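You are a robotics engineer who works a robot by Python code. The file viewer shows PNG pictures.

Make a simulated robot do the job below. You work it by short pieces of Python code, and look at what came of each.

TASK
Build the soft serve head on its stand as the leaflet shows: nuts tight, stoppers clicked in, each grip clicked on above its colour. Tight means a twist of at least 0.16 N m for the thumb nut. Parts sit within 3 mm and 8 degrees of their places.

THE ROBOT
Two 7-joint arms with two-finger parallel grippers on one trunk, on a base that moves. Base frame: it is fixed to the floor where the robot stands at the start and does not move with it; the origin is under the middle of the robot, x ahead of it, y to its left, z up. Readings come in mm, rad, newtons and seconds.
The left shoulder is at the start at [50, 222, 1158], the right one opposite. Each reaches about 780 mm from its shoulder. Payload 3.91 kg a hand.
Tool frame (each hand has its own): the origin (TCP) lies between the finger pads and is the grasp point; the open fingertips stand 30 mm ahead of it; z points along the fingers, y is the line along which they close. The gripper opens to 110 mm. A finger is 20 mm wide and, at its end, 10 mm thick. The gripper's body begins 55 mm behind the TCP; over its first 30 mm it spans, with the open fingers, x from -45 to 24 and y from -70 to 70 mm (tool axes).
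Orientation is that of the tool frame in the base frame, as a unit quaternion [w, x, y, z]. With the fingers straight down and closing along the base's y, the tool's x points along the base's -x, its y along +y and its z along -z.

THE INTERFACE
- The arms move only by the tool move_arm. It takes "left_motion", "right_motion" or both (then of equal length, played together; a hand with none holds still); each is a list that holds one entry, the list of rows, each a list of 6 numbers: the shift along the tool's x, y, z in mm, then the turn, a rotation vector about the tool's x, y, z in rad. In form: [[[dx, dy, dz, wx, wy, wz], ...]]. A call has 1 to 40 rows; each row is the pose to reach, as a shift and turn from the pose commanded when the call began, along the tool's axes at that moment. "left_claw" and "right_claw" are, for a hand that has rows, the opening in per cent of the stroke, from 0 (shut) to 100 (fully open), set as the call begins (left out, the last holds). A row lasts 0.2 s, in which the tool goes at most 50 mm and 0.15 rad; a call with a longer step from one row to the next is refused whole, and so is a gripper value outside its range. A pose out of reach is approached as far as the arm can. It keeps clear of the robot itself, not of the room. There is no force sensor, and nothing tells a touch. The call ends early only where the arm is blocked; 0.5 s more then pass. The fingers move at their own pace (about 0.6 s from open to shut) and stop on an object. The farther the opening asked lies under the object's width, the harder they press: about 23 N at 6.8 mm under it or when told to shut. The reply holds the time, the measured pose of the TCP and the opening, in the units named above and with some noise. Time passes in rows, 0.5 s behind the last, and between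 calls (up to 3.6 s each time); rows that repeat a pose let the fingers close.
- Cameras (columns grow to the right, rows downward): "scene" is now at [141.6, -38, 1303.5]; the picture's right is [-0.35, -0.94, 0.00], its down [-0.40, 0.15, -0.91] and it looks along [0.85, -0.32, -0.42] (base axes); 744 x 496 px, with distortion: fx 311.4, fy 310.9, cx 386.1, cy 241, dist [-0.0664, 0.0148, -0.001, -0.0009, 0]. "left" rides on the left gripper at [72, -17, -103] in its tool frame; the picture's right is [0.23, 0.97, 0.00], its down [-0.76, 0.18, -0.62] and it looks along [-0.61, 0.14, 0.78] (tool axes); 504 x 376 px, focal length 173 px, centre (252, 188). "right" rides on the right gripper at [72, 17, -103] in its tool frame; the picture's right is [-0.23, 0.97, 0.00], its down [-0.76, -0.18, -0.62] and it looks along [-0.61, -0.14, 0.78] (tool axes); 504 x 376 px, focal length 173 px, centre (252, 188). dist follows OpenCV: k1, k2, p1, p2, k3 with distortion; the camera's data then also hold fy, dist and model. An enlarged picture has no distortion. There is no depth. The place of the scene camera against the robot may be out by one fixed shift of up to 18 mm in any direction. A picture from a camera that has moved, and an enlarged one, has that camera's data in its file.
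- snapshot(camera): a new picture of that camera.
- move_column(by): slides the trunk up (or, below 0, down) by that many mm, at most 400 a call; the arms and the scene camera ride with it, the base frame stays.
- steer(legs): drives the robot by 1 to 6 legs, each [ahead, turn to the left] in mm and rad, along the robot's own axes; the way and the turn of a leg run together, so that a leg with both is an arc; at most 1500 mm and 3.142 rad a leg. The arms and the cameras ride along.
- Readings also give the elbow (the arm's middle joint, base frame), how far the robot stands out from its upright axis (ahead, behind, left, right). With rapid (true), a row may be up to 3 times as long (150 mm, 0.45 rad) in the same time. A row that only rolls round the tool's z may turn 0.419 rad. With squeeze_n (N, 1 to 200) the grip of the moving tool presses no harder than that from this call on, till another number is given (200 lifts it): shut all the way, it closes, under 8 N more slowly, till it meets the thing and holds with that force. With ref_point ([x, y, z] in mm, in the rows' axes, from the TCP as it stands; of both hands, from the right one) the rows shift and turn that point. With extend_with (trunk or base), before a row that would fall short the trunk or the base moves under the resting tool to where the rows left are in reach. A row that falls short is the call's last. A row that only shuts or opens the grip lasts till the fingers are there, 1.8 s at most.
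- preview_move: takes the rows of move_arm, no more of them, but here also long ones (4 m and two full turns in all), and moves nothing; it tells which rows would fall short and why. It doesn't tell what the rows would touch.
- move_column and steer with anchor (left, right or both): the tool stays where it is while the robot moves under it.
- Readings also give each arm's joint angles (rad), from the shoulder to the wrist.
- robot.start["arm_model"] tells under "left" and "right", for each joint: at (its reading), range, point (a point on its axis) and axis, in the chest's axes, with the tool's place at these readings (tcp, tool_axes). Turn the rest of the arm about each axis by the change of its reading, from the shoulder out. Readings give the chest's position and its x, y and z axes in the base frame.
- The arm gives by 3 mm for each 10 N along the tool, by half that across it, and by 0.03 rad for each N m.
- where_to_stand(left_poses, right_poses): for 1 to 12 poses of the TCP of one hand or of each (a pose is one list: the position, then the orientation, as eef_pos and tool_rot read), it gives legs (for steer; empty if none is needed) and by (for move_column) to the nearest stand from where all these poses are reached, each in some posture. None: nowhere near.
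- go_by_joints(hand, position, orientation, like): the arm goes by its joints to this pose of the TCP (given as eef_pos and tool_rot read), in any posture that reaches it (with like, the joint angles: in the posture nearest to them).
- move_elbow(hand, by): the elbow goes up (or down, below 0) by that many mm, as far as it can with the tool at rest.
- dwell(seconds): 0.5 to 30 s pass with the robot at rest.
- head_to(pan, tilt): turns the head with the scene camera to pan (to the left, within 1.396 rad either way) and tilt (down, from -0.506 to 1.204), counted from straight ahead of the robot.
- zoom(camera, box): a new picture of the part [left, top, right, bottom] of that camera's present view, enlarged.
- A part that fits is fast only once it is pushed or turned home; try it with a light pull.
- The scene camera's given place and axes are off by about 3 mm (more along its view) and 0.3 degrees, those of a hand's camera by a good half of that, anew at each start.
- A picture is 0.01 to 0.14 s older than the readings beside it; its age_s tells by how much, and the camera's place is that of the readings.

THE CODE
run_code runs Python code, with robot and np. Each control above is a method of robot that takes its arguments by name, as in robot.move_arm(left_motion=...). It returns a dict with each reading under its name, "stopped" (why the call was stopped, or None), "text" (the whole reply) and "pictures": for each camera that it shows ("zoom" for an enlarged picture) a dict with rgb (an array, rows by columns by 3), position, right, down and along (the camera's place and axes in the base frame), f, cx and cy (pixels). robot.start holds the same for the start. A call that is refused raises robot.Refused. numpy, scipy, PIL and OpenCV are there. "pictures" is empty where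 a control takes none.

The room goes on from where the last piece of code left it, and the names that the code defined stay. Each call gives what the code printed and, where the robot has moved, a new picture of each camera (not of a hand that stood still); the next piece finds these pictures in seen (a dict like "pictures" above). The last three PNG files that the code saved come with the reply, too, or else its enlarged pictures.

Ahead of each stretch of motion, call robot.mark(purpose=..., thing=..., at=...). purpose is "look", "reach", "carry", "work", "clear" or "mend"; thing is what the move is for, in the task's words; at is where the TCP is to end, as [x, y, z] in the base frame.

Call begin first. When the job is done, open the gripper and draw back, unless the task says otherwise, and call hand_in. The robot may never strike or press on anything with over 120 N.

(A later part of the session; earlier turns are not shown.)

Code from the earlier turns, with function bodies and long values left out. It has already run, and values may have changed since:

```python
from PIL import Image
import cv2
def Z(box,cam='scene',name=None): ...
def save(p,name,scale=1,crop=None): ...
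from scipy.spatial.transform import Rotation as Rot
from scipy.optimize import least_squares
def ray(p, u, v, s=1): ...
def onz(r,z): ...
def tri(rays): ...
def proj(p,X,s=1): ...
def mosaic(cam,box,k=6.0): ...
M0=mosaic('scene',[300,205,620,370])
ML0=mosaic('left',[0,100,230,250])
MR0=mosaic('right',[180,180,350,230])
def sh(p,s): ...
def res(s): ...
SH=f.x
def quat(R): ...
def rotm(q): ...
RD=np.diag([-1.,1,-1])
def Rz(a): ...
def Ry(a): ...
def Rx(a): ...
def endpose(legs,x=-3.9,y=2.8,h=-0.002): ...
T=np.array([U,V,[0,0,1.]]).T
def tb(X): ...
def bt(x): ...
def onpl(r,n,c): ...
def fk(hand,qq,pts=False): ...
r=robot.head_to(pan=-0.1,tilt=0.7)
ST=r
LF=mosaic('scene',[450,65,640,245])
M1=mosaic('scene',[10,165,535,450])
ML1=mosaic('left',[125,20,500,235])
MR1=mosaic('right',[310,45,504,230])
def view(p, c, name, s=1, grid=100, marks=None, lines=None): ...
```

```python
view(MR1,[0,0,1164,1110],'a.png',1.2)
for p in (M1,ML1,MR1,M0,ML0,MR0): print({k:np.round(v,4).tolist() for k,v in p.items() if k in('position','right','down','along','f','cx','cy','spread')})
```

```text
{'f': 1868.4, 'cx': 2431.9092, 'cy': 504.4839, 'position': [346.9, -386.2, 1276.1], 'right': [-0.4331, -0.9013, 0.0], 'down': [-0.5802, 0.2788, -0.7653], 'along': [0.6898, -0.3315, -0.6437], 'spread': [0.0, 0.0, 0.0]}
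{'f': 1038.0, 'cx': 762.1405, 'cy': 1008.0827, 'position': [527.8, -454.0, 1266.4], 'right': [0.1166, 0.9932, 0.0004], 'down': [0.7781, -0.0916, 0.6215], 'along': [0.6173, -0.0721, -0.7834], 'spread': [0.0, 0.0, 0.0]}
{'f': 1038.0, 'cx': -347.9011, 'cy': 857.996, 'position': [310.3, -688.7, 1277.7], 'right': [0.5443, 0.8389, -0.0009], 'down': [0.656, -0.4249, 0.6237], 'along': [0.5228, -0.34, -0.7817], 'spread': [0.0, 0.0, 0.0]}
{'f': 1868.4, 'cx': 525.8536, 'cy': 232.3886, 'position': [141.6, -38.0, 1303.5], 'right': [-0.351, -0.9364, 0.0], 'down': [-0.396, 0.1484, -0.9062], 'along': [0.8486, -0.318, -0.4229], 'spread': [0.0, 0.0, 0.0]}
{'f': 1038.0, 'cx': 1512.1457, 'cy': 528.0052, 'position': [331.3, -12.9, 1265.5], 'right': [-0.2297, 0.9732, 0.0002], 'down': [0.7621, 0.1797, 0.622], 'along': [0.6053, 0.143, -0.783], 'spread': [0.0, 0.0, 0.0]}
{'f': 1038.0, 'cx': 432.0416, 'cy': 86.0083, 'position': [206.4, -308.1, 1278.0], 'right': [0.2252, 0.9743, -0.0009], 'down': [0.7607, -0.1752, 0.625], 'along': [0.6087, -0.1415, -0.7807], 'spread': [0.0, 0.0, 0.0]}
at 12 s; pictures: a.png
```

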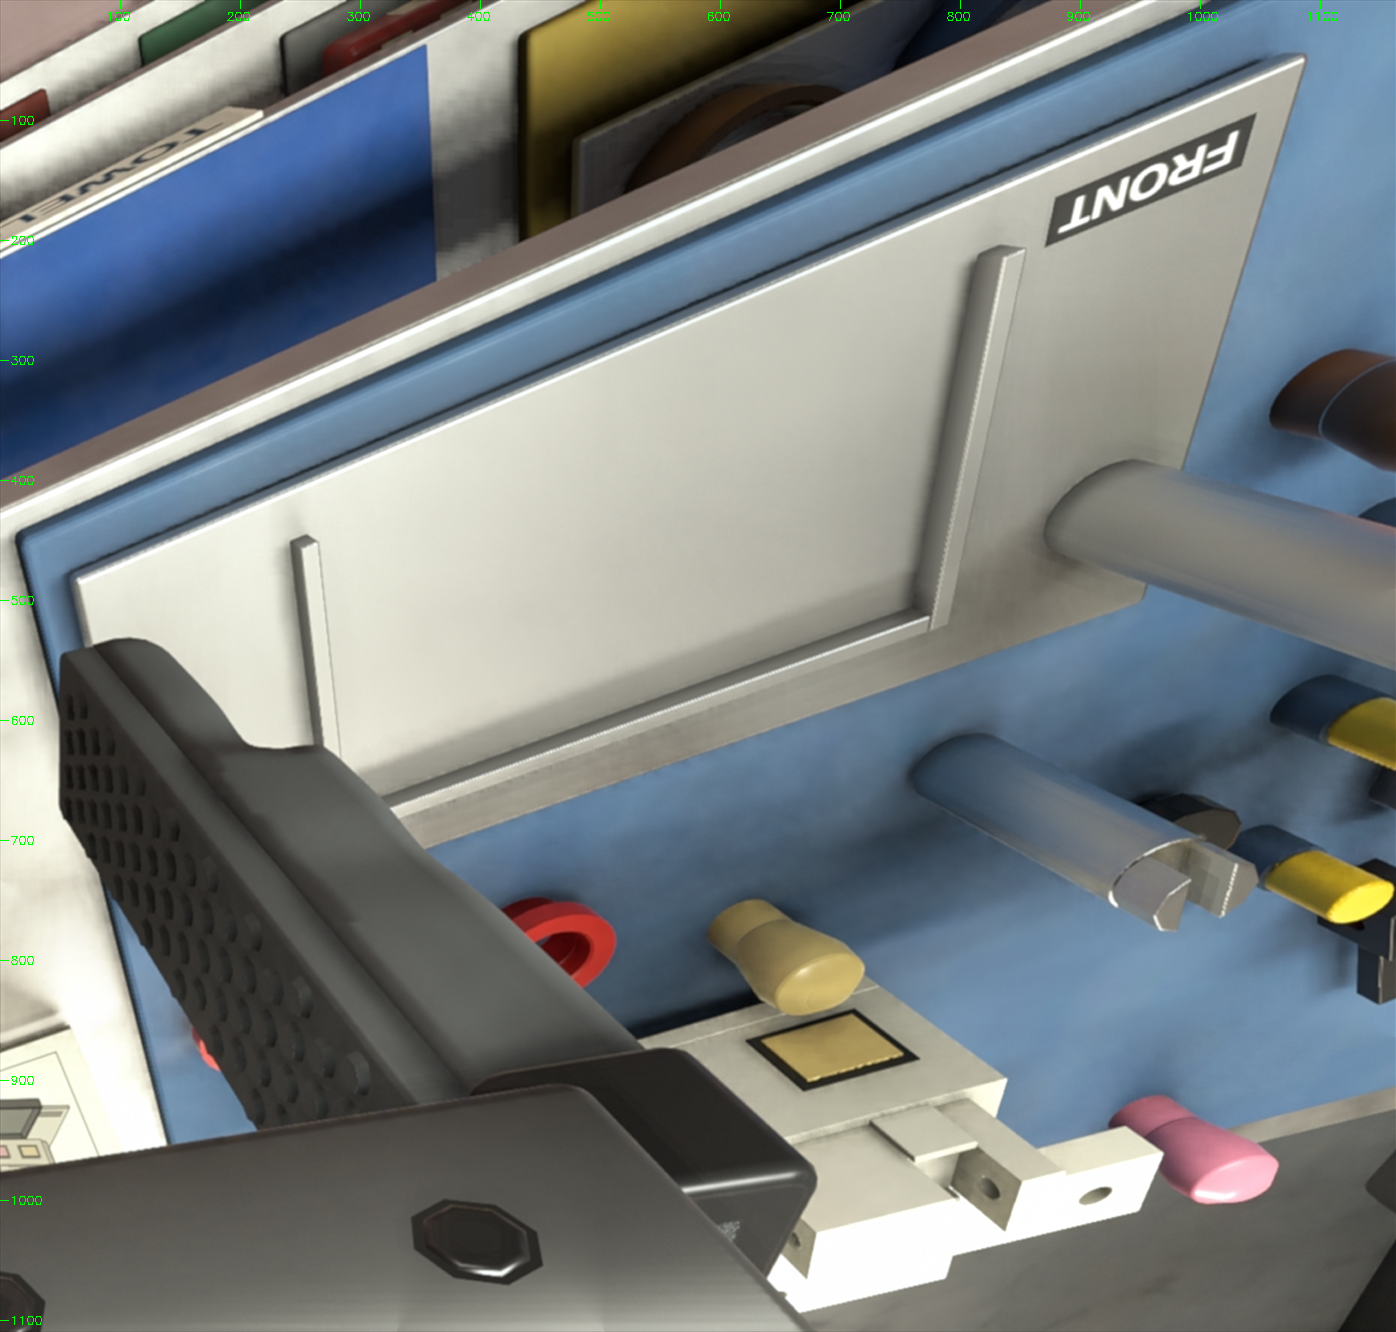

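```python
VIEWS={'M0':M0,'ML0':ML0,'MR0':MR0,'M1':M1,'ML1':ML1,'MR1':MR1}
M0['head']=0.0;M1['head']=-0.348
OBS={}
def add(name,vw,u,v,s=1,x0=0,y0=0):
    OBS.setdefault(name,{})[vw]=np.array([(u+.5)/s-.5+x0,(v+.5)/s-.5+y0])
def addm(vw,d,s=1,x0=0,y0=0):
    for k,(u,v) in d.items(): add(k,vw,u,v,s,x0,y0)
addm('M0',dict(lab1=(1074,686),lab2=(1185,670),lab3=(1202,693),lab4=(1086,711),ring1=(672,728),studL=(1028,233),h1=(942,122),h2=(1003,119),rodtip=(209,683),earL=(780,137),nut1=(745,353),green=(732,374),lev3top=(543,200),lev2top=(272,210),lev1top=(98,459),st1=(643,291),st2=(683,356)))
addm('M0',dict(studR=(768,168),pinhole=(404,133),bTL=(283,206),bTR=(353,199),bBR=(344,255),bBL=(275,262),pTL=(172,217),pTR=(241,210),pBR=(233,267),pBL=(164,274),ring2=(309,343),ring3=(532,331)),1,900)
addm('ML0',dict(lab1=(414,196),lab2=(282,157),lab3=(271,124),lab4=(405,164),studL=(113,583),h1=(232,796),h2=(150,779),rodtip=(1166,538),pTL=(149,660),pTR=(52,641),pBR=(120,596),pBL=(213,615)))
addm('MR0',dict(lab1=(486,170),lab2=(407,175),lab3=(404,157),lab4=(485,152),ring1=(773,159)))
addm('M1',dict(lab1=(1167,317),lab2=(1289,281),lab3=(1296,315),lab4=(1172,352),lev1hole=(229,273),ring1=(686,454),lev1top=(76,181)),0.6,0,850)
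addm('M1',dict(studL=(217,557),studR=(1283,338),earL=(202,215),pinhole=(914,182),yTL=(405,362),yTR=(512,343),yBR=(520,413),yBL=(416,432),bTL=(741,299),bTR=(839,282),bBR=(836,350),bBL=(742,368),pTL=(577,330),pTR=(680,312),pBR=(682,380),pBL=(583,399),nut1=(104,560),ring2=(746,513),ring3=(1052,471)),0.9,1600)
addm('M1',dict(nut2=(713,495),green=(1348,711),lev2hole=(943,524),lev2top=(818,400),lev3top=(1241,356),st1=(1398,481),st2=(1390,615)),0.9)
addm('ML1',dict(lab1=(1107,246),lab2=(965,243),lab3=(970,190),lab4=(1115,192),studL=(1118,706),studR=(62,690),earL=(953,1192),pinhole=(378,1087),yTL=(837,1022),yTR=(751,1021),yBR=(752,977),yBL=(834,978),bTL=(558,1018),bTR=(469,1018),bBR=(482,975),bBL=(566,975),pTL=(698,1020),pTR=(611,1019),pBR=(617,976),pBL=(700,977),nut1=(1078,928),nut2=(1555,1130),green=(1286,768),rodtip=(1913,506),lev1hole=(1888,647),lev2hole=(1433,1072),ring2=(599,834),lev1top=(2060,724),lev2top=(1525,1153)))
addm('MR1',dict(lab1=(1243,166),lab2=(1045,247),lab3=(1054,199),lab4=(1256,113),earL=(1096,1194),yTL=(919,1058),yTR=(806,1090),yBR=(747,1041),yBL=(855,1010),h1=(990,1188),h2=(795,1239),st1=(1362,902)),1.2)
def cam_of(p,cal,dv=None):
    # corrected copy of a picture; cal[cam]=(shift3,rot3[,robot shift3])
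    c=cal[p['cam']];R=np.array([p['right'],p['down'],p['along']]).T
    u_,_,vt=np.linalg.svd(R);R=u_@vt
    pos=p['position']+R@c[:3]
    if p['cam']=='scene': pos=pos+Rz(p.get('head',-0.348))@c[6:9]
    R=R@Rot.from_rotvec(c[3:6]).as_matrix()
    if dv is not None: pos=pos+dv[:3];R=Rot.from_rotvec(dv[3:]).as_matrix()@R
    q=dict(p);q['position']=pos;q['right'],q['down'],q['along']=R.T;return q
CAL={'scene':np.r_[np.zeros(6),SH*0.7],'left':np.zeros(6),'right':np.zeros(6)}
def bundle(verbose=True,extra=None):
    global CAL,PT,CV,DV
    vn=list(VIEWS);names=[k for k in OBS if len(OBS[k])>1]
    cv={k:cam_of(VIEWS[k],CAL) for k in vn}
    X0=np.array([tri([ray(cv[w],*uv) for w,uv in OBS[k].items()])[0] for k in names])
    idx={w:[i for i,k in enumerate(names) if w in OBS[k]] for w in vn}
    uv={w:np.array([OBS[names[i]][w] for i in idx[w]]) for w in vn}
    def unpack(x):
        cal={'scene':x[:9],'left':x[9:15],'right':x[15:21]}
        return cal,x[21:21+6*len(vn)].reshape(-1,6),x[21+6*len(vn):].reshape(-1,3)
    sg=np.r_[[2.5,2.5,4],[.005]*3,[10]*3,[1.5,1.5,2.2],[.003]*3,[1.5,1.5,2.2],[.003]*3]
    def res(x):
        cal,dv,X=unpack(x);r=[x[:21]/sg,(dv/np.r_[[.5]*3,[.0006]*3]).ravel()]
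        for j,w in enumerate(vn):
            if idx[w]: 
                e=(proj(cam_of(VIEWS[w],cal,dv[j]),X[idx[w]])-uv[w]).ravel()/1.0
                r.append(np.sign(e)*np.sqrt(2*4*(np.sqrt(1+e*e/4)-1)))
        if extra: r.append(extra(cal,dict(zip(names,X))))
        return np.concatenate(r)
    x0=np.r_[CAL['scene'],CAL['left'],CAL['right'],np.zeros(6*len(vn)),X0.ravel()]
    f=least_squares(res,x0,x_scale='jac')
    CAL,dv,X=unpack(f.x);PT=dict(zip(names,X));DV=dict(zip(vn,dv))
    CV={w:cam_of(VIEWS[w],CAL,dv[j]) for j,w in enumerate(vn)}
    if verbose:
        C=np.linalg.inv(f.jac.T@f.jac);sd=np.sqrt(np.diag(C))
        for k,(a,b) in dict(scene=(0,9),left=(9,15),right=(15,21)).items():
            m=np.array([1,1,1,1e3,1e3,1e3,1,1,1])[:b-a];print(k,CAL[k]*m,'sd',sd[a:b]*m)
        for w in vn: print(w,DV[w]*[1,1,1,1e3,1e3,1e3])
        for i,k in enumerate(names):
            e={w:proj(CV[w],PT[k])-OBS[k][w] for w in OBS[k]}
            print(k,tb(PT[k]),' '.join('%s(%.1f,%.1f)'%(w,*e[w]) for w in e if np.abs(e[w]).max()>1.5))
bundle()
```

```text
scene [ -5.86   3.63  10.36  -2.15 -10.07  -2.89   4.29   8.44   1.19] sd [2.19 2.12 2.44 1.79 1.48 1.58 2.37 2.4  2.76]
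left [-0.51  0.81 -0.03  0.13 -0.17  0.99] sd [1.16 1.21 1.62 2.06 1.29 1.22]
right [-0.22 -1.04 -0.34 -1.26  0.84  0.74] sd [1.12 1.18 1.57 1.96 1.94 1.59]
M0 [ 0.67 -0.76 -0.38 -0.26 -0.13 -0.09]
ML0 [-0.35  0.15  0.47 -0.12  0.2   0.08]
MR0 [-0.27  0.56 -0.24  0.34  0.26  0.24]
M1 [-0.35  0.96  0.39  0.35  0.1   0.17]
ML1 [ 0.34 -0.33 -0.41  0.06 -0.23 -0.12]
MR1 [-0.04 -0.59  0.19 -0.4  -0.2  -0.24]
lab1 [ 597.88 -279.97  905.31] M0(-1.8,-0.3)
lab2 [ 598.23 -319.65  904.79] M0(-2.2,0.0) ML0(-0.8,-1.6)
lab3 [ 586.66 -319.8   904.39] 
lab4 [ 586.26 -280.14  904.84] M0(3.5,-1.3)
ring1 [ 594.4  -143.93  914.42] 
studL [ 682.36 -290.27 1028.  ] ML0(-0.6,2.0) M1(-0.5,2.5)
h1 [ 868.79 -344.57  989.86] M0(2.1,2.5) MR1(0.8,2.5)
h2 [ 890.28 -389.78  978.17] M0(12.1,4.4) MR1(1.0,3.2)
rodtip [659.36  -5.52 904.8 ] ML1(-0.8,-1.5)
earL [ 921.74 -288.19  968.13] 
nut1 [ 823.51 -241.93  912.  ] 
green [ 730.73 -205.25  956.78] M0(2.0,0.0)
lev3top [ 884.41 -167.06  963.54] 
lev2top [898.05 -50.76 963.8 ] 
lev1top [707.52  23.6  962.99] M0(0.8,3.6) M1(-1.1,-2.3)
st1 [ 850.99 -204.06  931.64] 
st2 [ 791.52 -204.61  931.3 ] 
studR [ 682.85 -539.28 1029.26] M0(-3.6,-0.2)
pinhole [ 859.43 -517.58  974.89] 
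bTL [ 842.9  -451.52  952.04] 
bTR [ 843.23 -485.88  951.86] 
bBR [ 843.2  -486.17  923.83] M1(1.6,-0.3)
bBL [ 842.9  -452.    923.88] 
pTL [ 842.38 -396.86  952.02] 
pTR [ 843.14 -430.92  951.54] 
pBR [ 842.91 -431.07  923.72] 
pBL [ 842.67 -397.07  923.72] 
ring2 [ 781.31 -434.45  916.28] 
ring3 [ 770.44 -533.24  916.83] 
lev1hole [704.37  16.84 907.  ] 
yTL [ 842.18 -342.05  952.03] 
yTR [ 841.56 -375.71  952.65] 
yBR [ 841.67 -375.64  924.41] MR1(-0.5,-1.7)
yBL [ 842.01 -341.79  924.17] 
nut2 [935.67  12.95 911.7 ] 
lev2hole [902.51 -58.85 908.39]
at 12 s; pictures: none, as the robot has not moved
```

```python
del OBS['h1']['MR1'],OBS['h2']['MR1']
def sheet(items,name,half=14,s=5,cols=10):
    tiles=[]
    for lab,p,uv in items:
        M=np.array([[s,0,half*s-s*uv[0]],[0,s,half*s-s*uv[1]]])
        t=cv2.warpAffine(p['rgb'],M,(2*half*s+1,2*half*s+1),flags=cv2.INTER_CUBIC)
        c=half*s
        for d in(-1,1):
            cv2.line(t,(c+d*4,c),(c+d*14,c),(0,255,0),1);cv2.line(t,(c,c+d*4),(c,c+d*14),(0,255,0),1)
        cv2.putText(t,lab,(2,11),0,0.4,(0,255,255),1);tiles.append(t)
    while len(tiles)%cols: tiles.append(np.zeros_like(tiles[0]))
    Image.fromarray(np.vstack([np.hstack(tiles[i:i+cols]) for i in range(0,len(tiles),cols)])).save(name)
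def corner(p,uv,rad=9):
    # fit two straight edges round a corner
    g=cv2.cvtColor(p['rgb'],cv2.COLOR_RGB2GRAY).astype(np.float32)
    c=np.array([[uv]],np.float32)
    cv2.cornerSubPix(g,c,(4,4),(1,1),(3,40,0.01));return c[0,0].astype(float)
items=[]
for k in OBS:
    if k[:3]=='lab' or k[1:] in('TL','TR','BL','BR'):
        for w in OBS[k]:
            n=corner(VIEWS[w],OBS[k][w])
            if np.linalg.norm(n-OBS[k][w])<3.5: OBS[k][w]=n
for k in OBS:
    if not(k[:3]=='lab' or k[1:] in('TL','TR','BL','BR')) or k[:3]=='lab':
        for w in OBS[k]: items.append((k+' '+w,VIEWS[w],OBS[k][w]))
sheet(items,'a.png',half=22,s=3,cols=11)
bundle()
```

```text
scene [ -5.23   3.07   9.72  -2.18 -10.26  -3.29   4.04   8.61   0.81] sd [2.19 2.11 2.45 1.79 1.5  1.6  2.37 2.4  2.76]
left [-0.41  0.38 -0.43 -1.01 -0.9   0.82] sd [1.16 1.21 1.62 2.06 1.3  1.22]
right [-0.02 -0.6   0.08 -0.03  0.68  0.97] sd [1.12 1.18 1.57 1.96 1.94 1.59]
M0 [ 0.59 -0.68 -0.31 -0.34 -0.13  0.13]
ML0 [-0.38  0.19  0.35 -0.04  0.11 -0.08]
MR0 [-0.18  0.46 -0.16  0.24  0.17  0.23]
M1 [-0.3   0.85  0.31  0.38  0.12 -0.05]
ML1 [ 0.31 -0.36 -0.3  -0.01 -0.16  0.03]
MR1 [-0.03 -0.47  0.12 -0.25 -0.11 -0.24]
lab1 [ 597.77 -280.25  905.21] 
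lab2 [ 598.1  -320.04  905.3 ] 
lab3 [ 586.26 -320.22  905.3 ] 
lab4 [ 586.01 -280.24  904.97] M0(2.3,-1.1)
ring1 [ 593.97 -144.29  914.61] 
studL [ 681.91 -290.61 1028.39] ML0(-0.6,1.7) M1(-0.9,2.2)
h1 [ 861.71 -340.42  994.21] 
h2 [ 861.26 -368.93  993.59] 
rodtip [659.25  -5.77 904.83] M0(-0.7,-1.7)
earL [ 921.74 -288.48  968.13] 
nut1 [ 823.34 -242.24  912.12] 
green [ 730.39 -205.57  956.99] M0(2.1,0.1)
lev3top [ 884.35 -167.3   963.59] 
lev2top [897.98 -50.87 963.83] 
lev1top [707.32  23.56 962.93] M0(0.6,3.8) M1(-0.9,-2.4)
st1 [ 850.88 -204.35  931.66] 
st2 [ 791.3  -204.93  931.39] 
studR [ 682.44 -539.57 1029.66] M0(-3.7,0.2)
pinhole [ 859.33 -518.03  975.12] 
bTL [ 843.15 -452.29  952.24] 
bTR [ 842.68 -486.34  952.67] 
bBR [ 842.19 -486.11  924.64] 
bBL [ 842.71 -452.38  923.71] 
pTL [ 842.54 -397.29  952.42] 
pTR [ 842.38 -431.23  952.62] 
pBR [ 842.1  -431.29  924.18] 
pBL [ 842.1  -397.21  924.11] 
ring2 [ 781.09 -434.87  916.5 ] 
ring3 [ 770.02 -533.63  917.23] 
lev1hole [704.36  17.04 906.62] 
yTL [ 842.02 -342.24  952.39] 
yTR [ 842.52 -376.12  952.21] 
yBR [ 841.99 -376.21  924.02] 
yBL [ 841.6  -342.31  924.19] 
nut2 [935.82  13.02 911.53] 
lev2hole [902.58 -58.9  908.27]
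at 12 s; pictures: a.png
```

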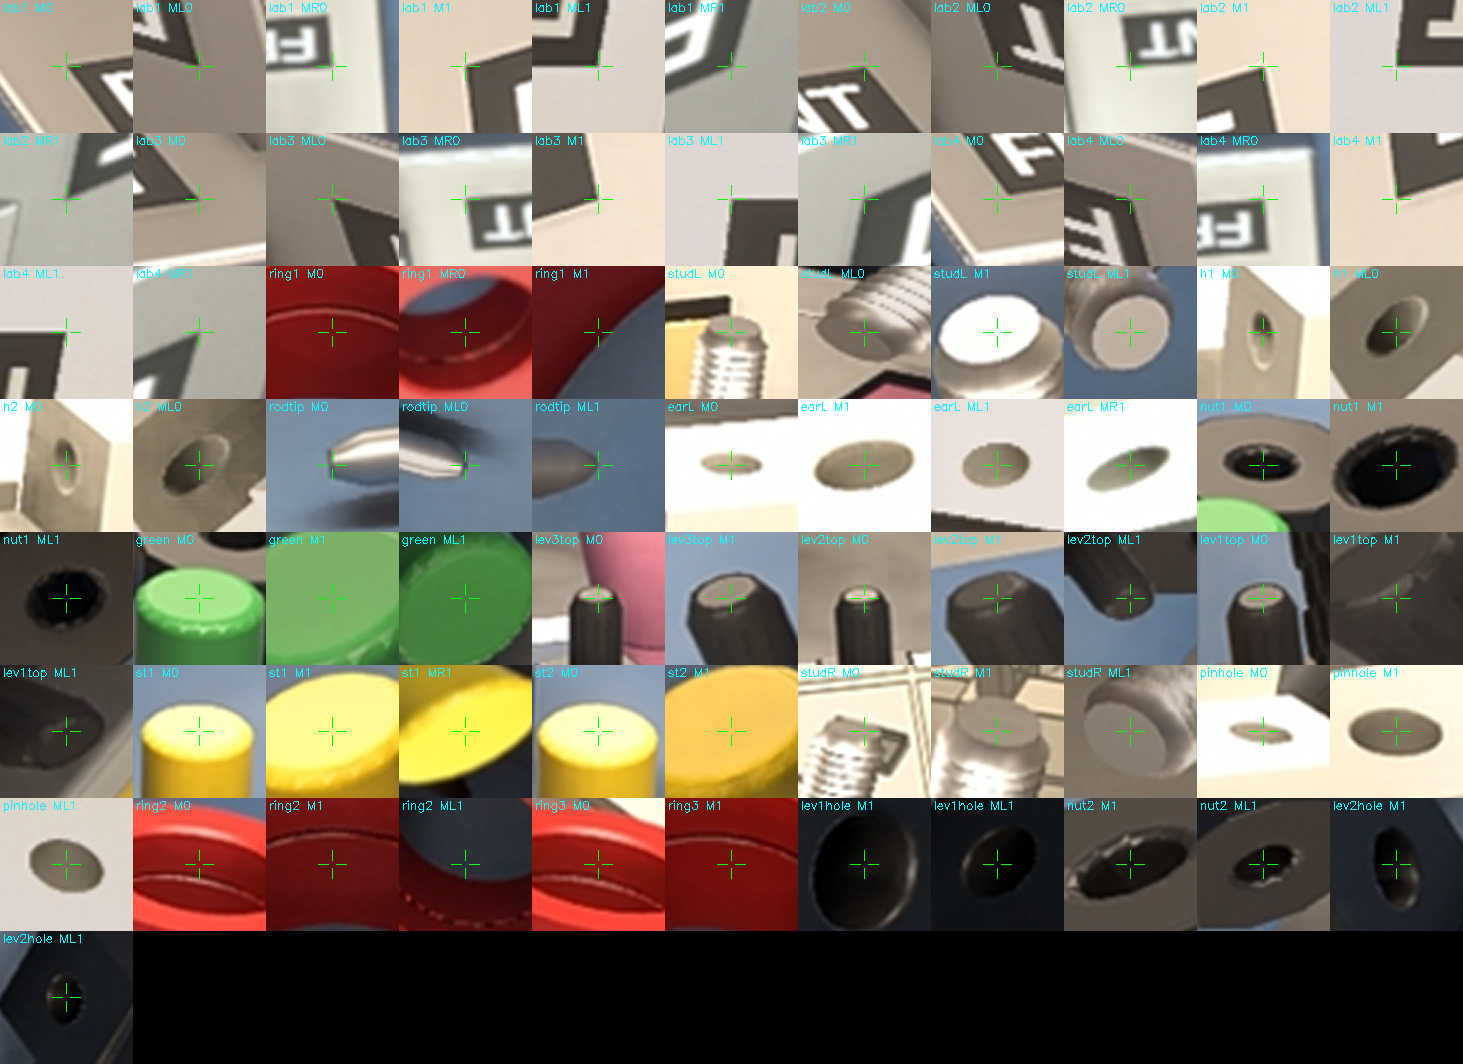

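```python
for k,w,d in [('studL','M1',(-2.3,-1)),('studR','M0',(-3,0)),('studR','M1',(1,-2)),('studR','ML1',(-2,1)),('studL','ML0',(-2,2)),('lab4','M0',(2.5,-1)),('earL','M0',(-.3,-.5)),('earL','ML1',(-.3,0)),('pinhole','M0',(-1,.5)),('lev3top','M1',(-2,-2)),('lev3top','M0',(-.7,-1.3)),('lev2top','M0',(-.7,-1)),('lev2top','M1',(0,-2)),('lev2top','ML1',(.5,1.5))]:
    OBS[k][w]=OBS[k][w]+d
del OBS['lev1top']
LEVEL=[(['studL','studR'],.15),(['lab1','lab2','lab3','lab4'],.15),(['yTL','yTR','pTL','pTR','bTL','bTR'],.15),(['yBL','yBR','pBL','pBR','bBL','bBR'],.15),(['ring1','ring2','ring3'],.7),(['nut1','nut2'],.4),(['st1','st2'],.5),(['lev2top','lev3top'],.4)]
def extra(cal,P):
    r=[]
    for g,s in LEVEL:
        z=np.array([P[k][2] for k in g]);r+=list((z-z.mean())/s)
    return np.array(r)
bundle(extra=extra)
o=view(CV['M1'],[1740,70,2700,560],None,1.6,50)
lut=(np.clip((np.arange(256)-90)/165,0,1)**1.8*255).astype(np.uint8)
Image.fromarray(lut[o]).save('a.png')
# plan view rectified
src=np.float32([[810,776],[1126,712],[1126,904],[817,982]])
Hm=cv2.getPerspectiveTransform(src,np.float32([[50,50],[1210,50],[1210,630],[50,630]]))
Image.fromarray(cv2.warpPerspective(LF['rgb'],Hm,(1260,680),flags=cv2.INTER_CUBIC)).save('b.png')
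```

```text
scene [ -5.22   2.76  11.    -1.88 -10.82  -1.98   2.71   8.49   0.92] sd [2.19 2.11 2.39 1.66 1.37 1.24 2.31 2.4  2.74]
left [-0.63  0.5  -0.34 -0.49 -0.43  1.24] sd [1.16 1.21 1.62 1.96 1.19 1.16]
right [-0.12 -0.6   0.19  0.34  0.82  1.24] sd [1.11 1.17 1.57 1.88 1.85 1.57]
M0 [ 0.6  -0.61 -0.14  0.05 -0.06 -0.09]
ML0 [-0.37  0.13  0.37 -0.09 -0.03 -0.09]
MR0 [-0.11  0.47 -0.14  0.26  0.12  0.22]
M1 [-0.34  0.8   0.14  0.06  0.04  0.24]
ML1 [ 0.32 -0.32 -0.32  0.11 -0.03  0.04]
MR1 [-0.1  -0.47  0.09 -0.23 -0.05 -0.24]
lab1 [ 597.68 -280.2   905.11] 
lab2 [ 598.02 -319.98  905.13] 
lab3 [ 586.17 -320.15  905.14] 
lab4 [ 585.86 -280.29  905.08] 
ring1 [ 593.82 -144.45  914.8 ] 
studL [ 681.73 -290.55 1028.69] 
h1 [ 862.2  -340.81  993.66] 
h2 [ 861.75 -369.35  993.01] 
rodtip [659.14  -5.79 905.11] 
earL [ 921.68 -288.56  968.06] 
nut1 [ 823.23 -242.25  912.09] 
green [ 730.25 -205.63  956.99] M0(2.1,0.3) M1(-1.7,0.5)
lev3top [ 884.29 -167.13  964.31] 
lev2top [898.4  -50.92 964.31] 
st1 [ 850.81 -204.4   931.62] 
st2 [ 791.08 -205.01  931.48] 
studR [ 683.14 -540.5  1028.73] 
pinhole [ 860.11 -518.41  974.07] 
bTL [ 842.86 -452.22  952.12] 
bTR [ 842.82 -486.44  952.14] 
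bBR [ 842.58 -486.3   923.86] 
bBL [ 842.21 -452.18  923.82] 
pTL [ 842.49 -397.3   952.13] 
pTR [ 842.48 -431.33  952.15] 
pBR [ 842.06 -431.28  923.84] 
pBL [ 842.03 -397.19  923.84] 
ring2 [ 781.36 -434.96  915.78] 
ring3 [ 770.95 -534.27  915.82] 
lev1hole [704.08  16.62 907.06] 
yTL [ 842.01 -342.23  952.14] 
yTR [ 842.32 -376.14  952.12] 
yBR [ 841.89 -376.2   923.84] 
yBL [ 841.67 -342.26  923.86] 
nut2 [935.26  12.58 912.07] 
lev2hole [902.19 -59.17 908.63]
at 12 s; pictures: a.png, b.png
```

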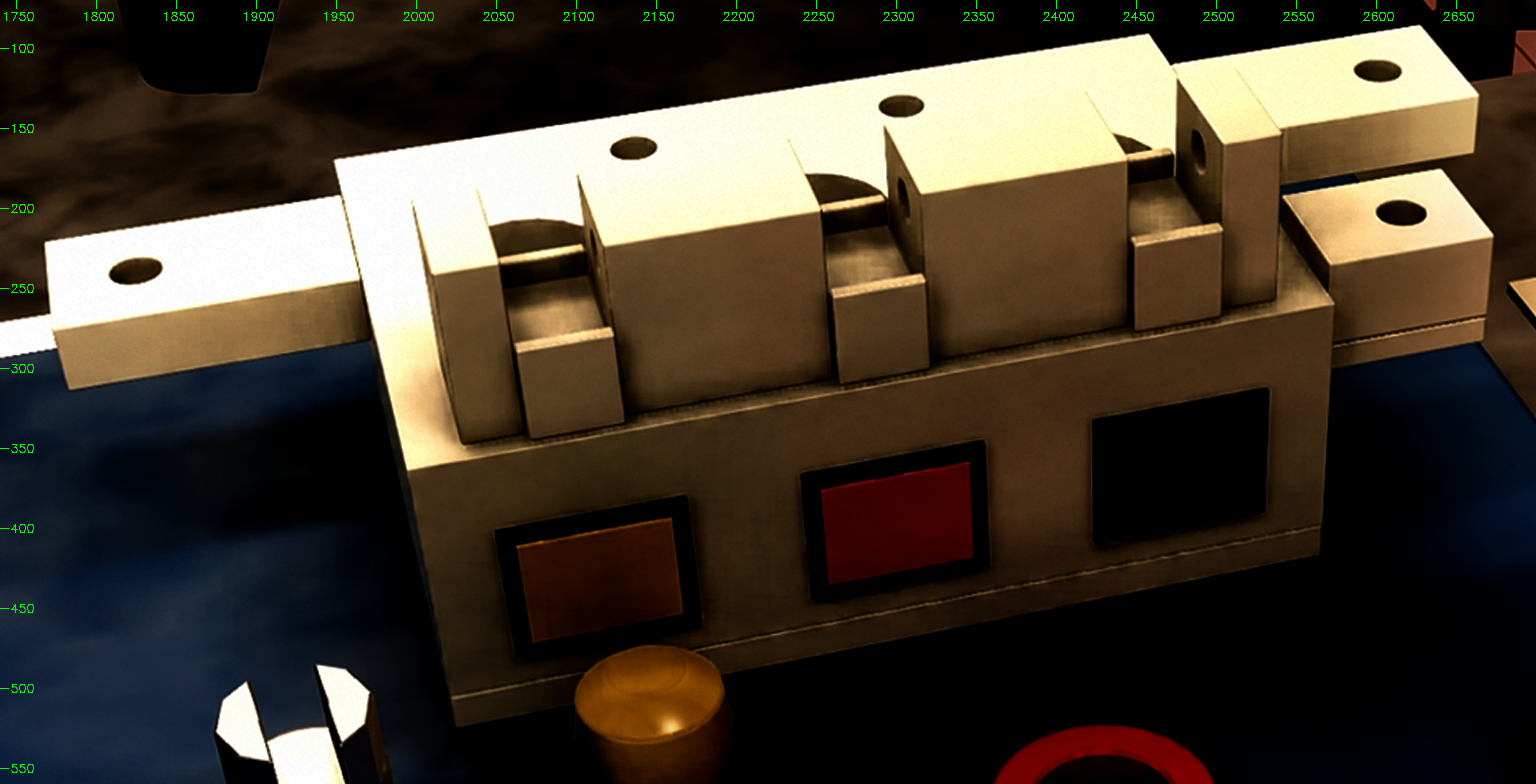

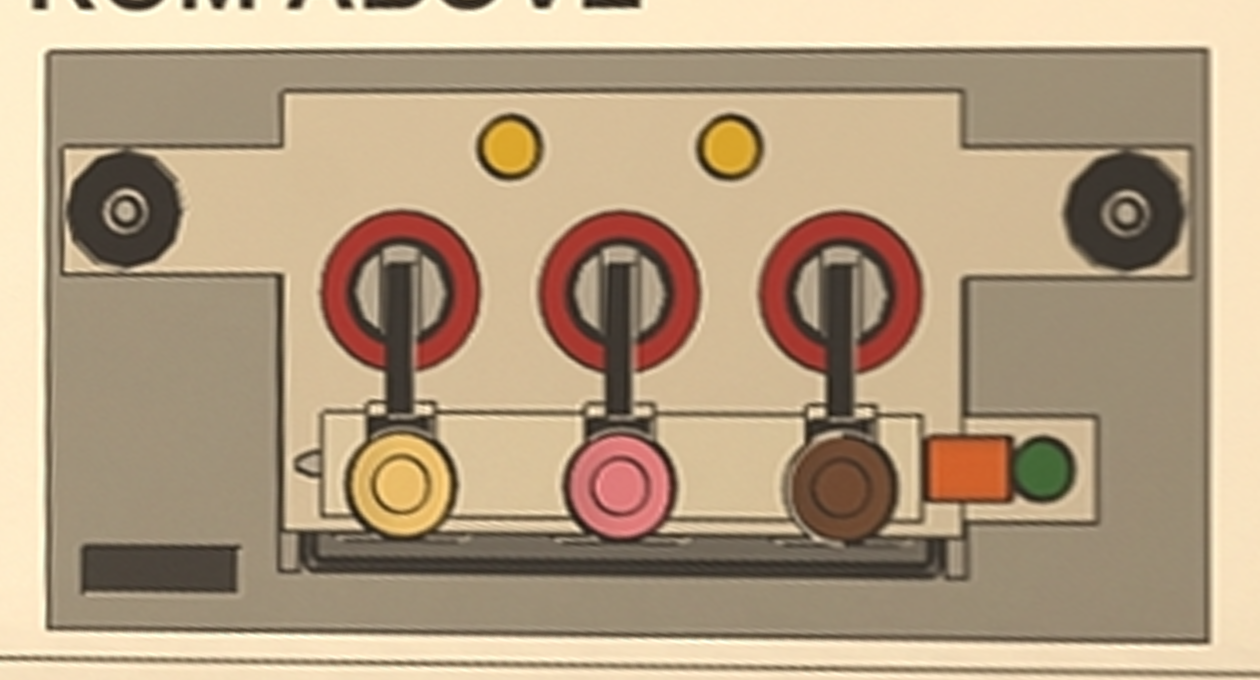

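```python
G1=mosaic('scene',[250,0,465,190]);G1['head']=-0.348
G1c=cam_of(G1,CAL,DV['M1'])
GL=mosaic('left',[50,120,430,290],3);GLc=cam_of(GL,CAL,DV['ML1'])
def pose(r,h): return np.array(r[h+'_eef_pos'],float),rotm(r[h+'_tool_rot'])
# tool pose from the hand camera's own (finer) axes
CAMT={'left':(np.array([72.,-17,-103]),None),'right':(np.array([72.,17,-103]),None)}
pL,RL=pose(ST,'left')
print(RL.T@np.array([ML1['right'],ML1['down'],ML1['along']]).T, RL.T@(ML1['position']-pL))
def box(lo,hi,R=np.eye(3),t=np.zeros(3)):
    x0,y0,z0=lo;x1,y1,z1=hi
    L=[[(x0,y0,z0),(x1,y0,z0),(x1,y1,z0),(x0,y1,z0),(x0,y0,z0),(x0,y0,z1),(x1,y0,z1),(x1,y1,z1),(x0,y1,z1),(x0,y0,z1)],[(x1,y0,z0),(x1,y0,z1)],[(x1,y1,z0),(x1,y1,z1)],[(x0,y1,z0),(x0,y1,z1)]]
    return [np.array(l,float)@R.T+t for l in L]
Ls=box((-10,55,-55),(10,65,30),RL,pL)+box((-10,-65,-55),(10,-55,30),RL,pL)+box((-45,-70,-85),(24,70,-55),RL,pL)
view(G1c,[0,0,G1['rgb'].shape[1],G1['rgb'].shape[0]],'a.png',1,lines=Ls)
view(GLc,[0,0,GL['rgb'].shape[1],GL['rgb'].shape[0]],'b.png',1.3,lines=Ls[:8])
```

```text
[[ 0.23 -0.76 -0.6 ]
 [ 0.97  0.18  0.14]
 [-0.   -0.62  0.78]] [  72.31  -15.89 -103.7 ]
at 12 s; pictures: a.png, b.png
```

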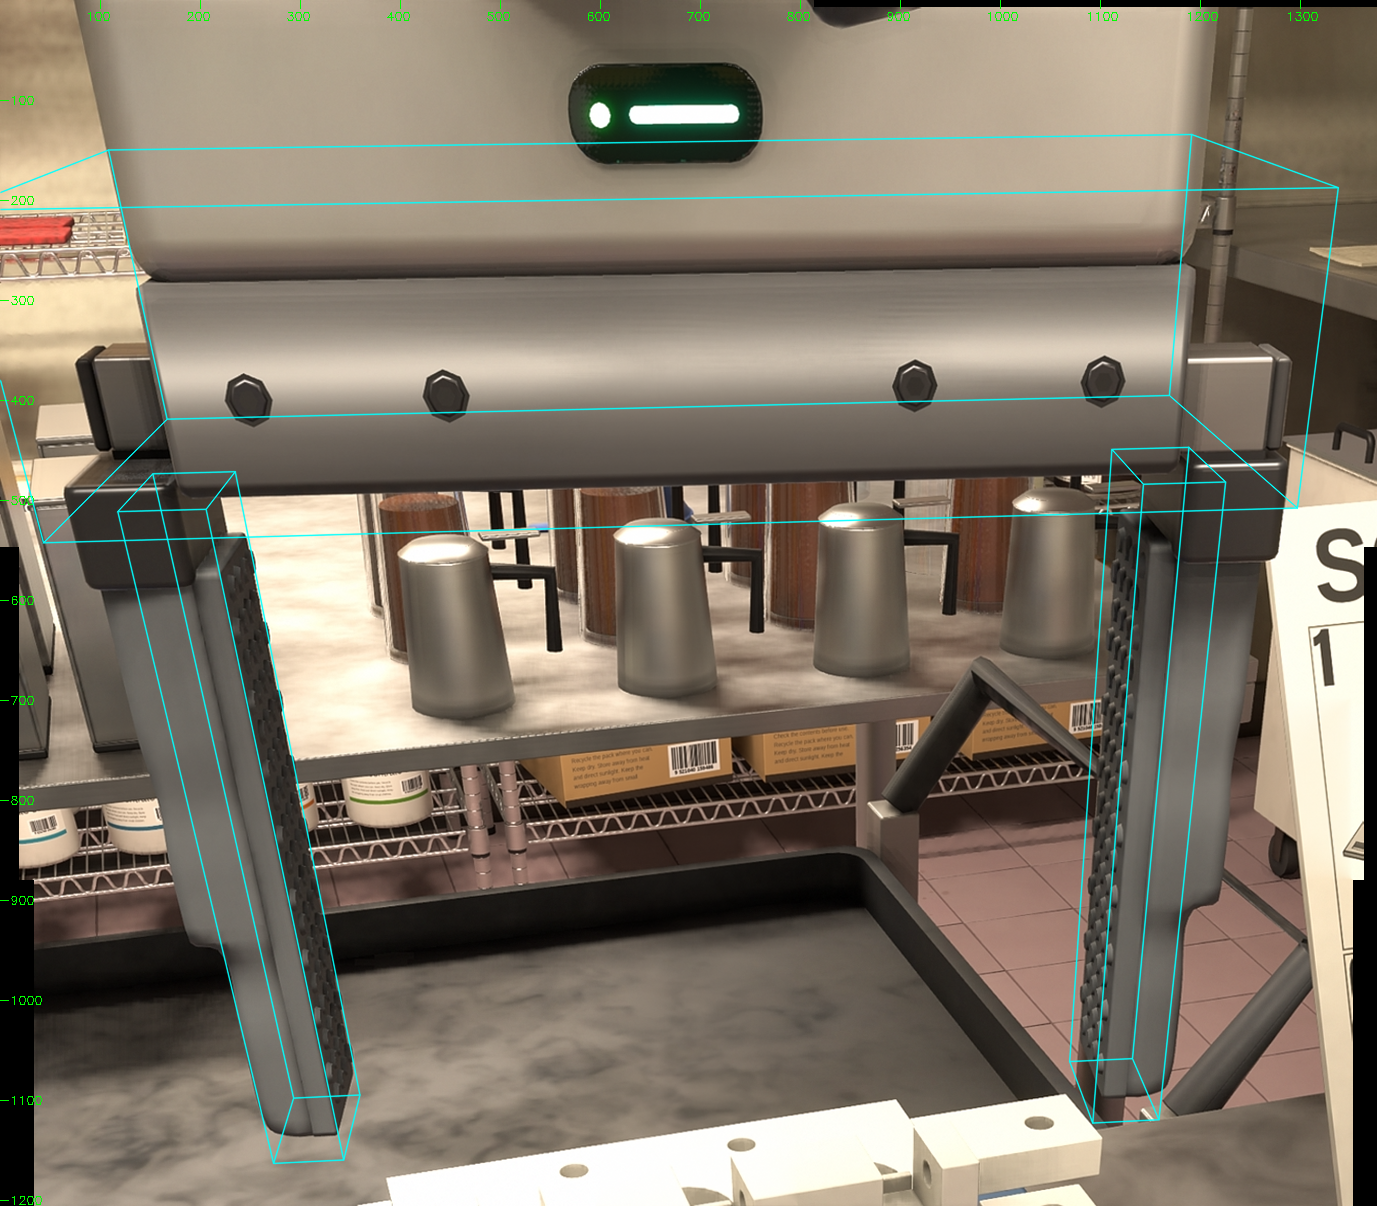

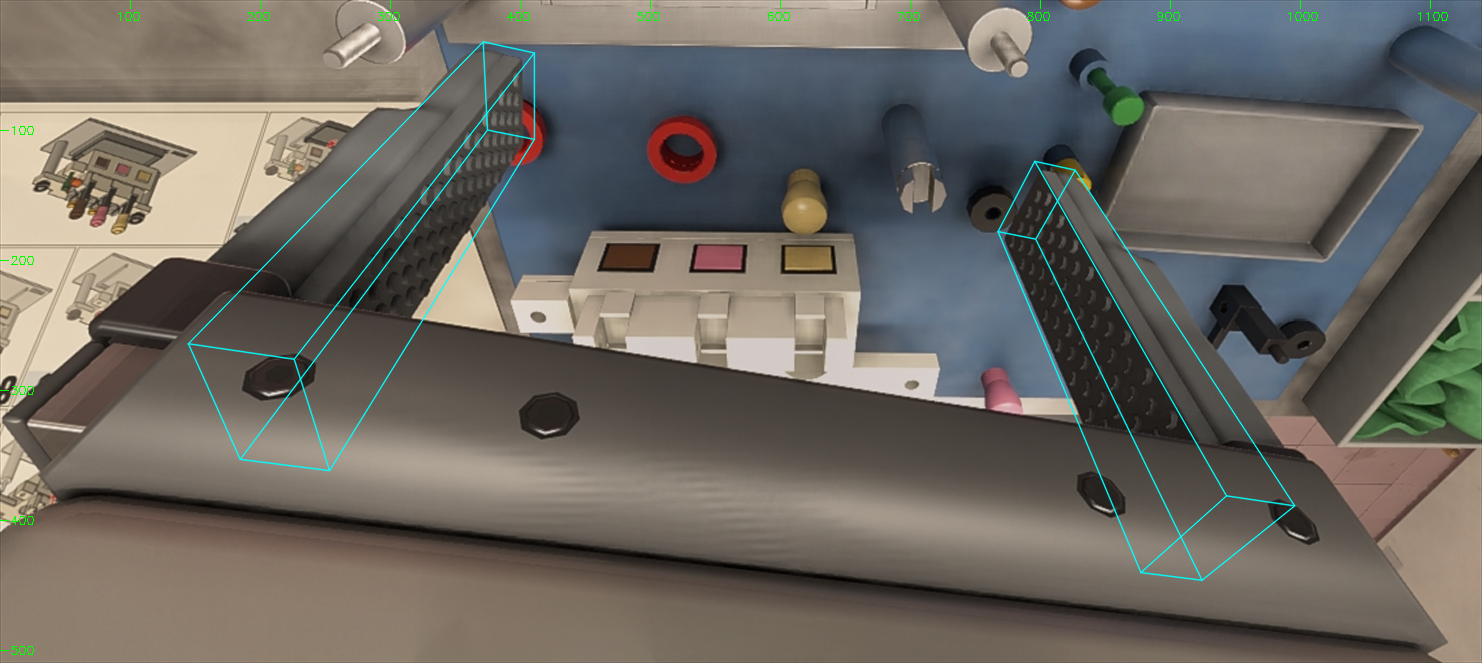

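```python
def r1(u,v): 
    return ray(CV['M1'],(u+.5)/1.6-.5+1740,(v+.5)/1.6-.5+70)
for k,uv in dict(earBL=(45,241),earFL=(52,330),BL=(334,159),BR=(1149,34),FL=(409,472),FR=(1334,303),earRB=(1422,25),earRF=(1479,95),holeR=(1378,70),holeL=(135,270),s1=(633,148),s2=(901,106),lug1bot=(463,443),lug4bot=(1275,299),p1bl=(530,440),p1br=(624,423),p2bl=(839,383),p2br=(930,368),p3bl=(1135,332),p3br=(1221,317)).items():
    print(k,tb(onz(r1(*uv),968.06)))
for k,a,b in [('lug2FL',(604,246),(773,1121)),('lug2FR',(820,211),(668,1120)),('lug3FL',(920,194),(619,1119)),('lug3FR',(1127,161),(514,1118)),('p1FL',(517,352),(818,1084)),('p1FR',(613,335),(773,1083)),('bossFR',(1494,235),(336,1061)),('bossBR',(1441,169),(351,1112)),('botFL',(457,726),(863,960)),('botFR',(1319,553),(461,956)),('earbot',(69,389),(991,1144)),('p1rear',(498,257),(816,1144))]:
    X,e=tri([r1(*a),ray(CV['ML1'],*b)]);print(k,tb(X),e)
for k,uv in dict(l2BL=(578,174),l3BL=(885,126),l3BR=(1086,91),l1BL=(412,200),l1FL=(432,276),l4FR=(1281,134)).items(): print(k,tb(onz(r1(*uv),1003)))
print('postL top',tb(tri([ray(CV['ML1'],1089,661),ray(CV['M1'],1600+243/.9,654/.9)])[0]))
print('postR top',tb(tri([ray(CV['ML1'],120,648),ray(CV['M1'],1600+1260/.9,429/.9)])[0]))
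print('lever2 foot',tb(tri([ray(CV['ML1'],1432,1038),ray(CV['M1'],950/.9,577/.9)])[0]))
print('matBL',tb(tri([ray(CV['ML1'],1516,1214),ray(CV['M1'],726/.9,404/.9),ray(CV['M0'],75,259)])[0]))
for k,uv in dict(FL=(1149,154),FR=(82,139),BR=(239,665)).items(): print('plate',k,tb(onz(ray(CV['ML1'],*uv),905)))
for k,uv in dict(gLo=(934,218),gLi=(914,218),gRo=(301,209),gRi=(321,209),bLo=(898,614),bLi=(883,599),bRi=(398,592)).items(): print('guide',k,tb(onz(ray(CV['ML1'],*uv),911)))
```

```text
earBL [ 937.83 -272.74  968.06]
earFL [ 905.57 -272.89  968.06]
BL [ 952.28 -328.56  968.06]
BR [ 952.62 -498.11  968.06]
FL [ 841.37 -329.66  968.06]
FR [ 843.25 -498.84  968.06]
earRB [ 938.84 -554.32  968.06]
earRF [ 907.27 -554.19  968.06]
holeR [ 923.34 -538.39  968.06]
holeL [ 922.01 -288.54  968.06]
s1 [ 938.53 -385.84  968.06]
s2 [ 938.72 -440.8   968.06]
lug1bot [ 847.16 -339.65  968.06]
lug4bot [ 847.81 -488.95  968.06]
p1bl [ 844.54 -350.87  968.06]
p1br [ 844.69 -367.33  968.06]
p2bl [ 845.39 -405.97  968.06]
p2br [ 845.1  -422.58  968.06]
p3bl [ 845.12 -461.03  968.06]
p3br [ 845.09 -477.51  968.06]
lug2FL [ 846.88 -367.98 1002.6 ] [0.18 0.18]
lug2FR [ 847.73 -405.28 1002.05] [0.12 0.12]
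lug3FL [ 846.86 -422.64 1002.74] [0.19 0.19]
lug3FR [ 847.76 -460.09 1002.09] [0.28 0.28]
p1FL [ 843.45 -351.14  986.83] [0.19 0.19]
p1FR [ 842.86 -367.53  987.34] [0.28 0.28]
bossFR [ 846.54 -531.31  974.59] [0.12 0.12]
bossBR [ 874.98 -532.54  972.61] [0.04 0.04]
botFL [ 842.16 -329.28  910.26] [0.27 0.27]
botFR [ 844.24 -498.83  909.47] [0.05 0.05]
earbot [ 905.18 -272.84  955.49] [0.26 0.26]
p1rear [ 871.56 -351.36  989.23] [0.81 0.81]
l2BL [ 870.88 -367.81 1003.  ]
l3BL [ 870.89 -422.61 1003.  ]
l3BR [ 872.15 -460.28 1003.  ]
l1BL [ 870.86 -339.21 1003.  ]
l1FL [ 845.42 -339.34 1003.  ]
l4FR [ 846.86 -488.6  1003.  ]
postL top [ 681.11 -290.57 1000.33]
postR top [ 682.87 -539.89 1000.47]
lever2 foot [892.7  -57.04 894.9 ]
matBL [1014.45   40.36  895.65]
plate FL [ 577.7  -273.07  905.  ]
plate FR [ 580.6  -558.87  905.  ]
plate BR [ 722.73 -558.49  905.  ]
guide gLo [ 592.49 -330.04  911.  ]
guide gLi [ 592.6  -335.49  911.  ]
guide gRo [ 594.14 -502.08  911.  ]
guide gRi [ 594.03 -496.66  911.  ]
guide bLo [ 698.45 -329.01  911.  ]
guide bLi [ 693.66 -334.51  911.  ]
guide bRi [ 694.73 -495.62  911.  ]
at 12 s; pictures: none, as the robot has not moved
```

```python
from scipy.spatial.transform import Slerp
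D=np.pi/180
def ori(xdir,tilt=0,lean=0):
    # table-frame tool orientation: down, tool x towards xdir (deg), wrist leaning towards 'lean' by tilt
    R=Rz((xdir-180)*D)@RD
    ax=np.array([-np.sin(lean*D),np.cos(lean*D),0])
    return Rot.from_rotvec(ax*tilt*D).as_matrix()@R
def meas(r,h):
    p,R=pose(r,h);return tb(p),T.T@R
CMD={h:meas(ST,h) for h in('left','right')}
OPEN={'left':110.,'right':110.}
LOG=[]
def path(h,keys,win=0.45,start=None):
    # keys: (pos,R,speed[,wmax]) ; gives table-frame poses every 0.2 s
    p0,R0=start or CMD[h];P=[p0];Q=[R0];ts=[0]
    for k in keys:
        p=P[-1] if k[0] is None else np.array(k[0],float);R=Q[-1] if k[1] is None else k[1];v=k[2] if len(k)>2 else 220;w=k[3] if len(k)>3 else 0.68
        dt=max(np.linalg.norm(p-P[-1])/v,Rot.from_matrix(Q[-1].T@R).magnitude()/w,1e-3)
        P.append(p);Q.append(R);ts.append(ts[-1]+dt)
    P=np.array(P);sl=Slerp(ts,Rot.from_matrix(Q));n=int(np.ceil((ts[-1]+win)/0.2-1e-6));out=[]
    sc=(ts[-1]+win)/(n*0.2)
    for i in range(1,n+1):
        t=np.clip(i*0.2*sc-np.linspace(0,win,15),0,ts[-1])
        out.append((np.array([np.interp(t,ts,P[:,j]).mean() for j in range(3)]),sl(t).mean().as_matrix()))
    out[-1]=(P[-1],Q[-1]);return out
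def rows(h,pl):
    p0,R0=CMD[h]
    return [[float(a) for a in np.r_[R0.T@(p-p0),Rot.from_matrix(R0.T@R).as_rotvec()]] for p,R in pl]
def prep(left,right):
    n=max(len(a) for a in(left,right) if a);pls={}
    for h,a in(('left',left),('right',right)):
        if a: pls[h]=list(a)+[a[-1]]*(n-len(a))
    return pls
def prev(left=None,right=None):
    pls=prep(left,right);r=robot.preview_move(**{h+'_motion':[rows(h,a)] for h,a in pls.items()});print('preview',len(list(pls.values())[0]),'rows:',r['text']);return r
def report(r,hs=('left','right')):
    for h in hs:
        p,R=meas(r,h);pc,Rc=CMD[h]
        print(h,'tcp',p,'off',p-pc,'rot off mrad',Rot.from_matrix(R@Rc.T).as_rotvec()*1e3,'w',r[h+'_width'],'q',r[h+'_joint angles'],'elbow',tb(r[h+'_elbow']).round())
    print('t',r['time'],'chest',r['chest position'],'stopped',r['stopped'])
def go(left=None,right=None,lw=None,rw=None,quiet=False,**kw):
    global ST
    pls=prep(left,right);a={h+'_motion':[rows(h,x)] for h,x in pls.items()}
    for h,w in(('left',lw),('right',rw)):
        if w is not None: a[h+'_claw']=float(w/1.1);OPEN[h]=w
    r=robot.move_arm(**a,**kw);ST=r
    for h,x in pls.items(): CMD[h]=x[-1]
    tail=r['text'].split('head pan, tilt')[1].split('\n',1)
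    if len(tail)>1: print('NOTE:',tail[1])
    if 'now the measured' in r['text']:
        for h in pls: CMD[h]=meas(r,h)
    LOG.append((dict(CMD),{k:v for k,v in r.items() if k not in('pictures','text')}))
    if not quiet: report(r,list(pls))
    return r
def hold(h,n=1): return [CMD[h]]*n
def mark(purpose,thing,at): robot.mark(purpose=purpose,thing=thing,at=[round(float(a),1) for a in bt(at)])
# ---- scene model (table frame)
YAW=0.0055
def B(lo,hi): return ('b',np.array(lo,float),np.array(hi,float))
def C(x,y,r,z0,z1): return ('c',x,y,r,z0,z1)
HEADP=[B((-80,-85,-58),(30,85,0)),B((-16,-141,-12.5),(16,141,0)),B((-75.5,8.75,0),(-51,46.25,34.5)),B((-75.5,-46.25,0),(-51,-8.75,34.5)),B((-75.5,63.75,0),(-51,74.75,34.5)),B((-75.5,-74.75,0),(-51,-63.75,34.5)),B((-76,-118,-20),(-50,-85,6))]+[B((x,b-8.5,0),(x+3,b+8.5,19)) for b in(-55,0,55) for x in(-78,-51.5)]+[C(-20,b,9,-72,-58) for b in(-55,0,55)]
STANDP=[B((-104,-143,-8),(40,143,0)),C(0,125,14,0,95.4),C(0,-125,14,0,95.4),C(0,125,4,95,123.7),C(0,-125,4,95,123.7),B((-89,80.5,0),(17,86,6)),B((-89,-86,0),(17,-80.5,6)),B((12,-86,0),(17,86,6))]
Z0=896.
LEVP=[B((-11,-7.5,0),(11,7.5,25)),B((-11,-7,25),(3,7,58)),C(-4,0,4,58,68),B((11,-3,18),(50,3,25))]
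OBJ={}
def put(name,prims,pos,yaw=0,R=None): OBJ[name]=dict(pr=prims,t=np.array(pos,float),R=Rz(yaw) if R is None else R)
put('head',HEADP,(922.65,-413.46,968.06),YAW);put('stand',STANDP,(682.4,-415.5,905),YAW)
put('table',[B((548,-1020,850),(1025,410,Z0-6)),B((562,-562,Z0-6),(1014,40,Z0))],(0,0,0))
put('shelf',[B((845,-1020,1362),(1100,410,1400))],(0,0,0))
put('bin',[B((575,65,890),(1010,410,965))],(0,0,0))
put('leaflet',[B((0,-300,0),(8,0,250))],(752,-590,890),R=Ry(18*D))
PISP=[C(0,0,12,0,90)];RINGP=[C(0,0,20,11,19.6),C(0,0,15,0,11)];NUTP=[C(0,0,15,0,16)];GRIPP=[C(0,0,13.5,0,48)]
for k,p in dict(p1=(613,-62),p2=(721,-28),p3=(769,-307)).items(): put(k,PISP,(*p,Z0))
for k in('ring1','ring2','ring3'): put(k,RINGP,(*tb(PT[k])[:2],Z0))
for k in('nut1','nut2'): put(k,NUTP,(*tb(PT[k])[:2],Z0))
for k in('st1','st2'): put(k,[C(0,0,7.5,0,35.6)],(*tb(PT[k])[:2],Z0))
put('green',[C(0,0,8,0,61)],(*tb(PT['green'])[:2],Z0))
for k,p in dict(pink=(990,-206),brown=(675,-235),van=(800,-365)).items(): put(k,GRIPP,(*p,Z0))
put('l1',LEVP,(703,24,Z0),np.pi);put('l2',LEVP,(902,-51,Z0),0);put('l3',LEVP,(888,-167,Z0),0)
put('rod',[B((-3,-160,-3),(3,0,3)),B((-8,-182,-8),(8,-160,8))],(659,-6,905));put('tray',[B((-50,-79,0),(50,79,20))],(805,-90,Z0))
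def sdf(o,X):
    L=(X-o['t'])@o['R'];d=np.full(len(X),1e9)
    for p in o['pr']:
        if p[0]=='b': q=np.maximum(p[1]-L,L-p[2])
        else: q=np.stack([np.hypot(L[:,0]-p[1],L[:,1]-p[2])-p[3],np.maximum(p[4]-L[:,2],L[:,2]-p[5])],1)
        d=np.minimum(d,np.linalg.norm(np.maximum(q,0),axis=1)+np.minimum(q.max(1),0))
    return d
def gprims(h,w):
    s=-1 if h=='left' else 1;a=w/2;G=[]
    for lo,hi in[((-7.5,a,24),(7.5,a+10,30)),((-10,a,3),(10,a+10,24)),((-10,a,-42),(10,a+15,3)),((-12,a,-70),(12,a+19,-42))]:
        G+=[B(lo,hi),B((lo[0],-hi[1],lo[2]),(hi[0],-lo[1],hi[2]))]
    return G+[B((-12,-60,-55),(20,60,-50)),B((-45,-70,-125),(24,70,-55)),C(0,0,48,-245,-125),B((62,s*19-25,-142),(108,s*19+25,-88)),B((24,-20,-150),(70,20,-125))]
def surf(prims,st=4):
    out=[]
    for p in prims:
        if p[0]=='b':
            g=[np.linspace(p[1][i],p[2][i],max(2,int((p[2][i]-p[1][i])/st)+1)) for i in range(3)]
            X=np.stack(np.meshgrid(*g,indexing='ij'),-1);m=np.zeros(X.shape[:3],bool);m[[0,-1]]=1;m[:,[0,-1]]=1;m[:,:,[0,-1]]=1;out.append(X[m])
        else:
            a=np.linspace(0,2*np.pi,max(12,int(6.28*p[3]/st)),endpoint=False)
            for z in np.linspace(p[4],p[5],max(2,int((p[5]-p[4])/st)+1)): out.append(np.stack([p[1]+p[3]*np.cos(a),p[2]+p[3]*np.sin(a),a*0+z],1))
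    return np.vstack(out)
HELD={'left':None,'right':None}
def clear(h,pl,w=None,skip=(),show=25,held=True):
    w=OPEN[h] if w is None else w;S=surf(gprims(h,w));res={}
    sets=[('',S)]
    if HELD[h] and held:
        n,Rr,tr=HELD[h];sets.append((n+'>',surf(OBJ[n]['pr'],3)@Rr.T+tr));skip=tuple(skip)+(n,)
    objs={k:o for k,o in OBJ.items() if k not in skip}
    oh='right' if h=='left' else 'left';objs['otherhand']=dict(pr=gprims(oh,OPEN[oh]),t=CMD[oh][0],R=CMD[oh][1])
    for i,(p,R) in enumerate(pl):
        for tag,S_ in sets:
            X=S_@R.T+p
            for k,o in objs.items():
                if k not in('table','shelf','bin','leaflet','head','stand','otherhand','rod') and np.linalg.norm(X[::20]-o['t'],axis=1).min()>160: continue
                d=sdf(o,X);j=d.argmin()
                if d[j]<res.get(tag+k,(1e9,))[0]: res[tag+k]=(d[j],i,S_[j])
    print('clear',h,'; '.join('%s %.1f@%d%s'%(k,v[0],v[1],np.round(v[2]).astype(int).tolist()) for k,v in sorted(res.items(),key=lambda a:a[1][0]) if v[0]<show))
def W(name,x): o=OBJ[name];return o['t']+o['R']@np.array(x,float)
Rg=Rz(YAW)@ori(270,22,90)
pg=W('head',(-63.25,-18.3,32.2))
pl=path('left',[((770,-400,1095),Slerp([0,1],Rot.from_matrix([CMD['left'][1],Rg]))(0.7).as_matrix()),(pg+[0,0,55],Rg)])
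clear('left',pl,44,show=60);prev(pl)
pl2=path('left',[(pg,Rg,80)],start=pl[-1]);clear('left',pl2,44);prev(pl+pl2)
```

```text
clear left head 24.1@15[-8, 22, 30]; shelf 30.9@9[-13, -46, -245]
preview 16 rows: every row is in reach
clear left head 1.6@5[-8, -32, 30]
preview 22 rows: every row is in reach
at 12 s; pictures: scene
```

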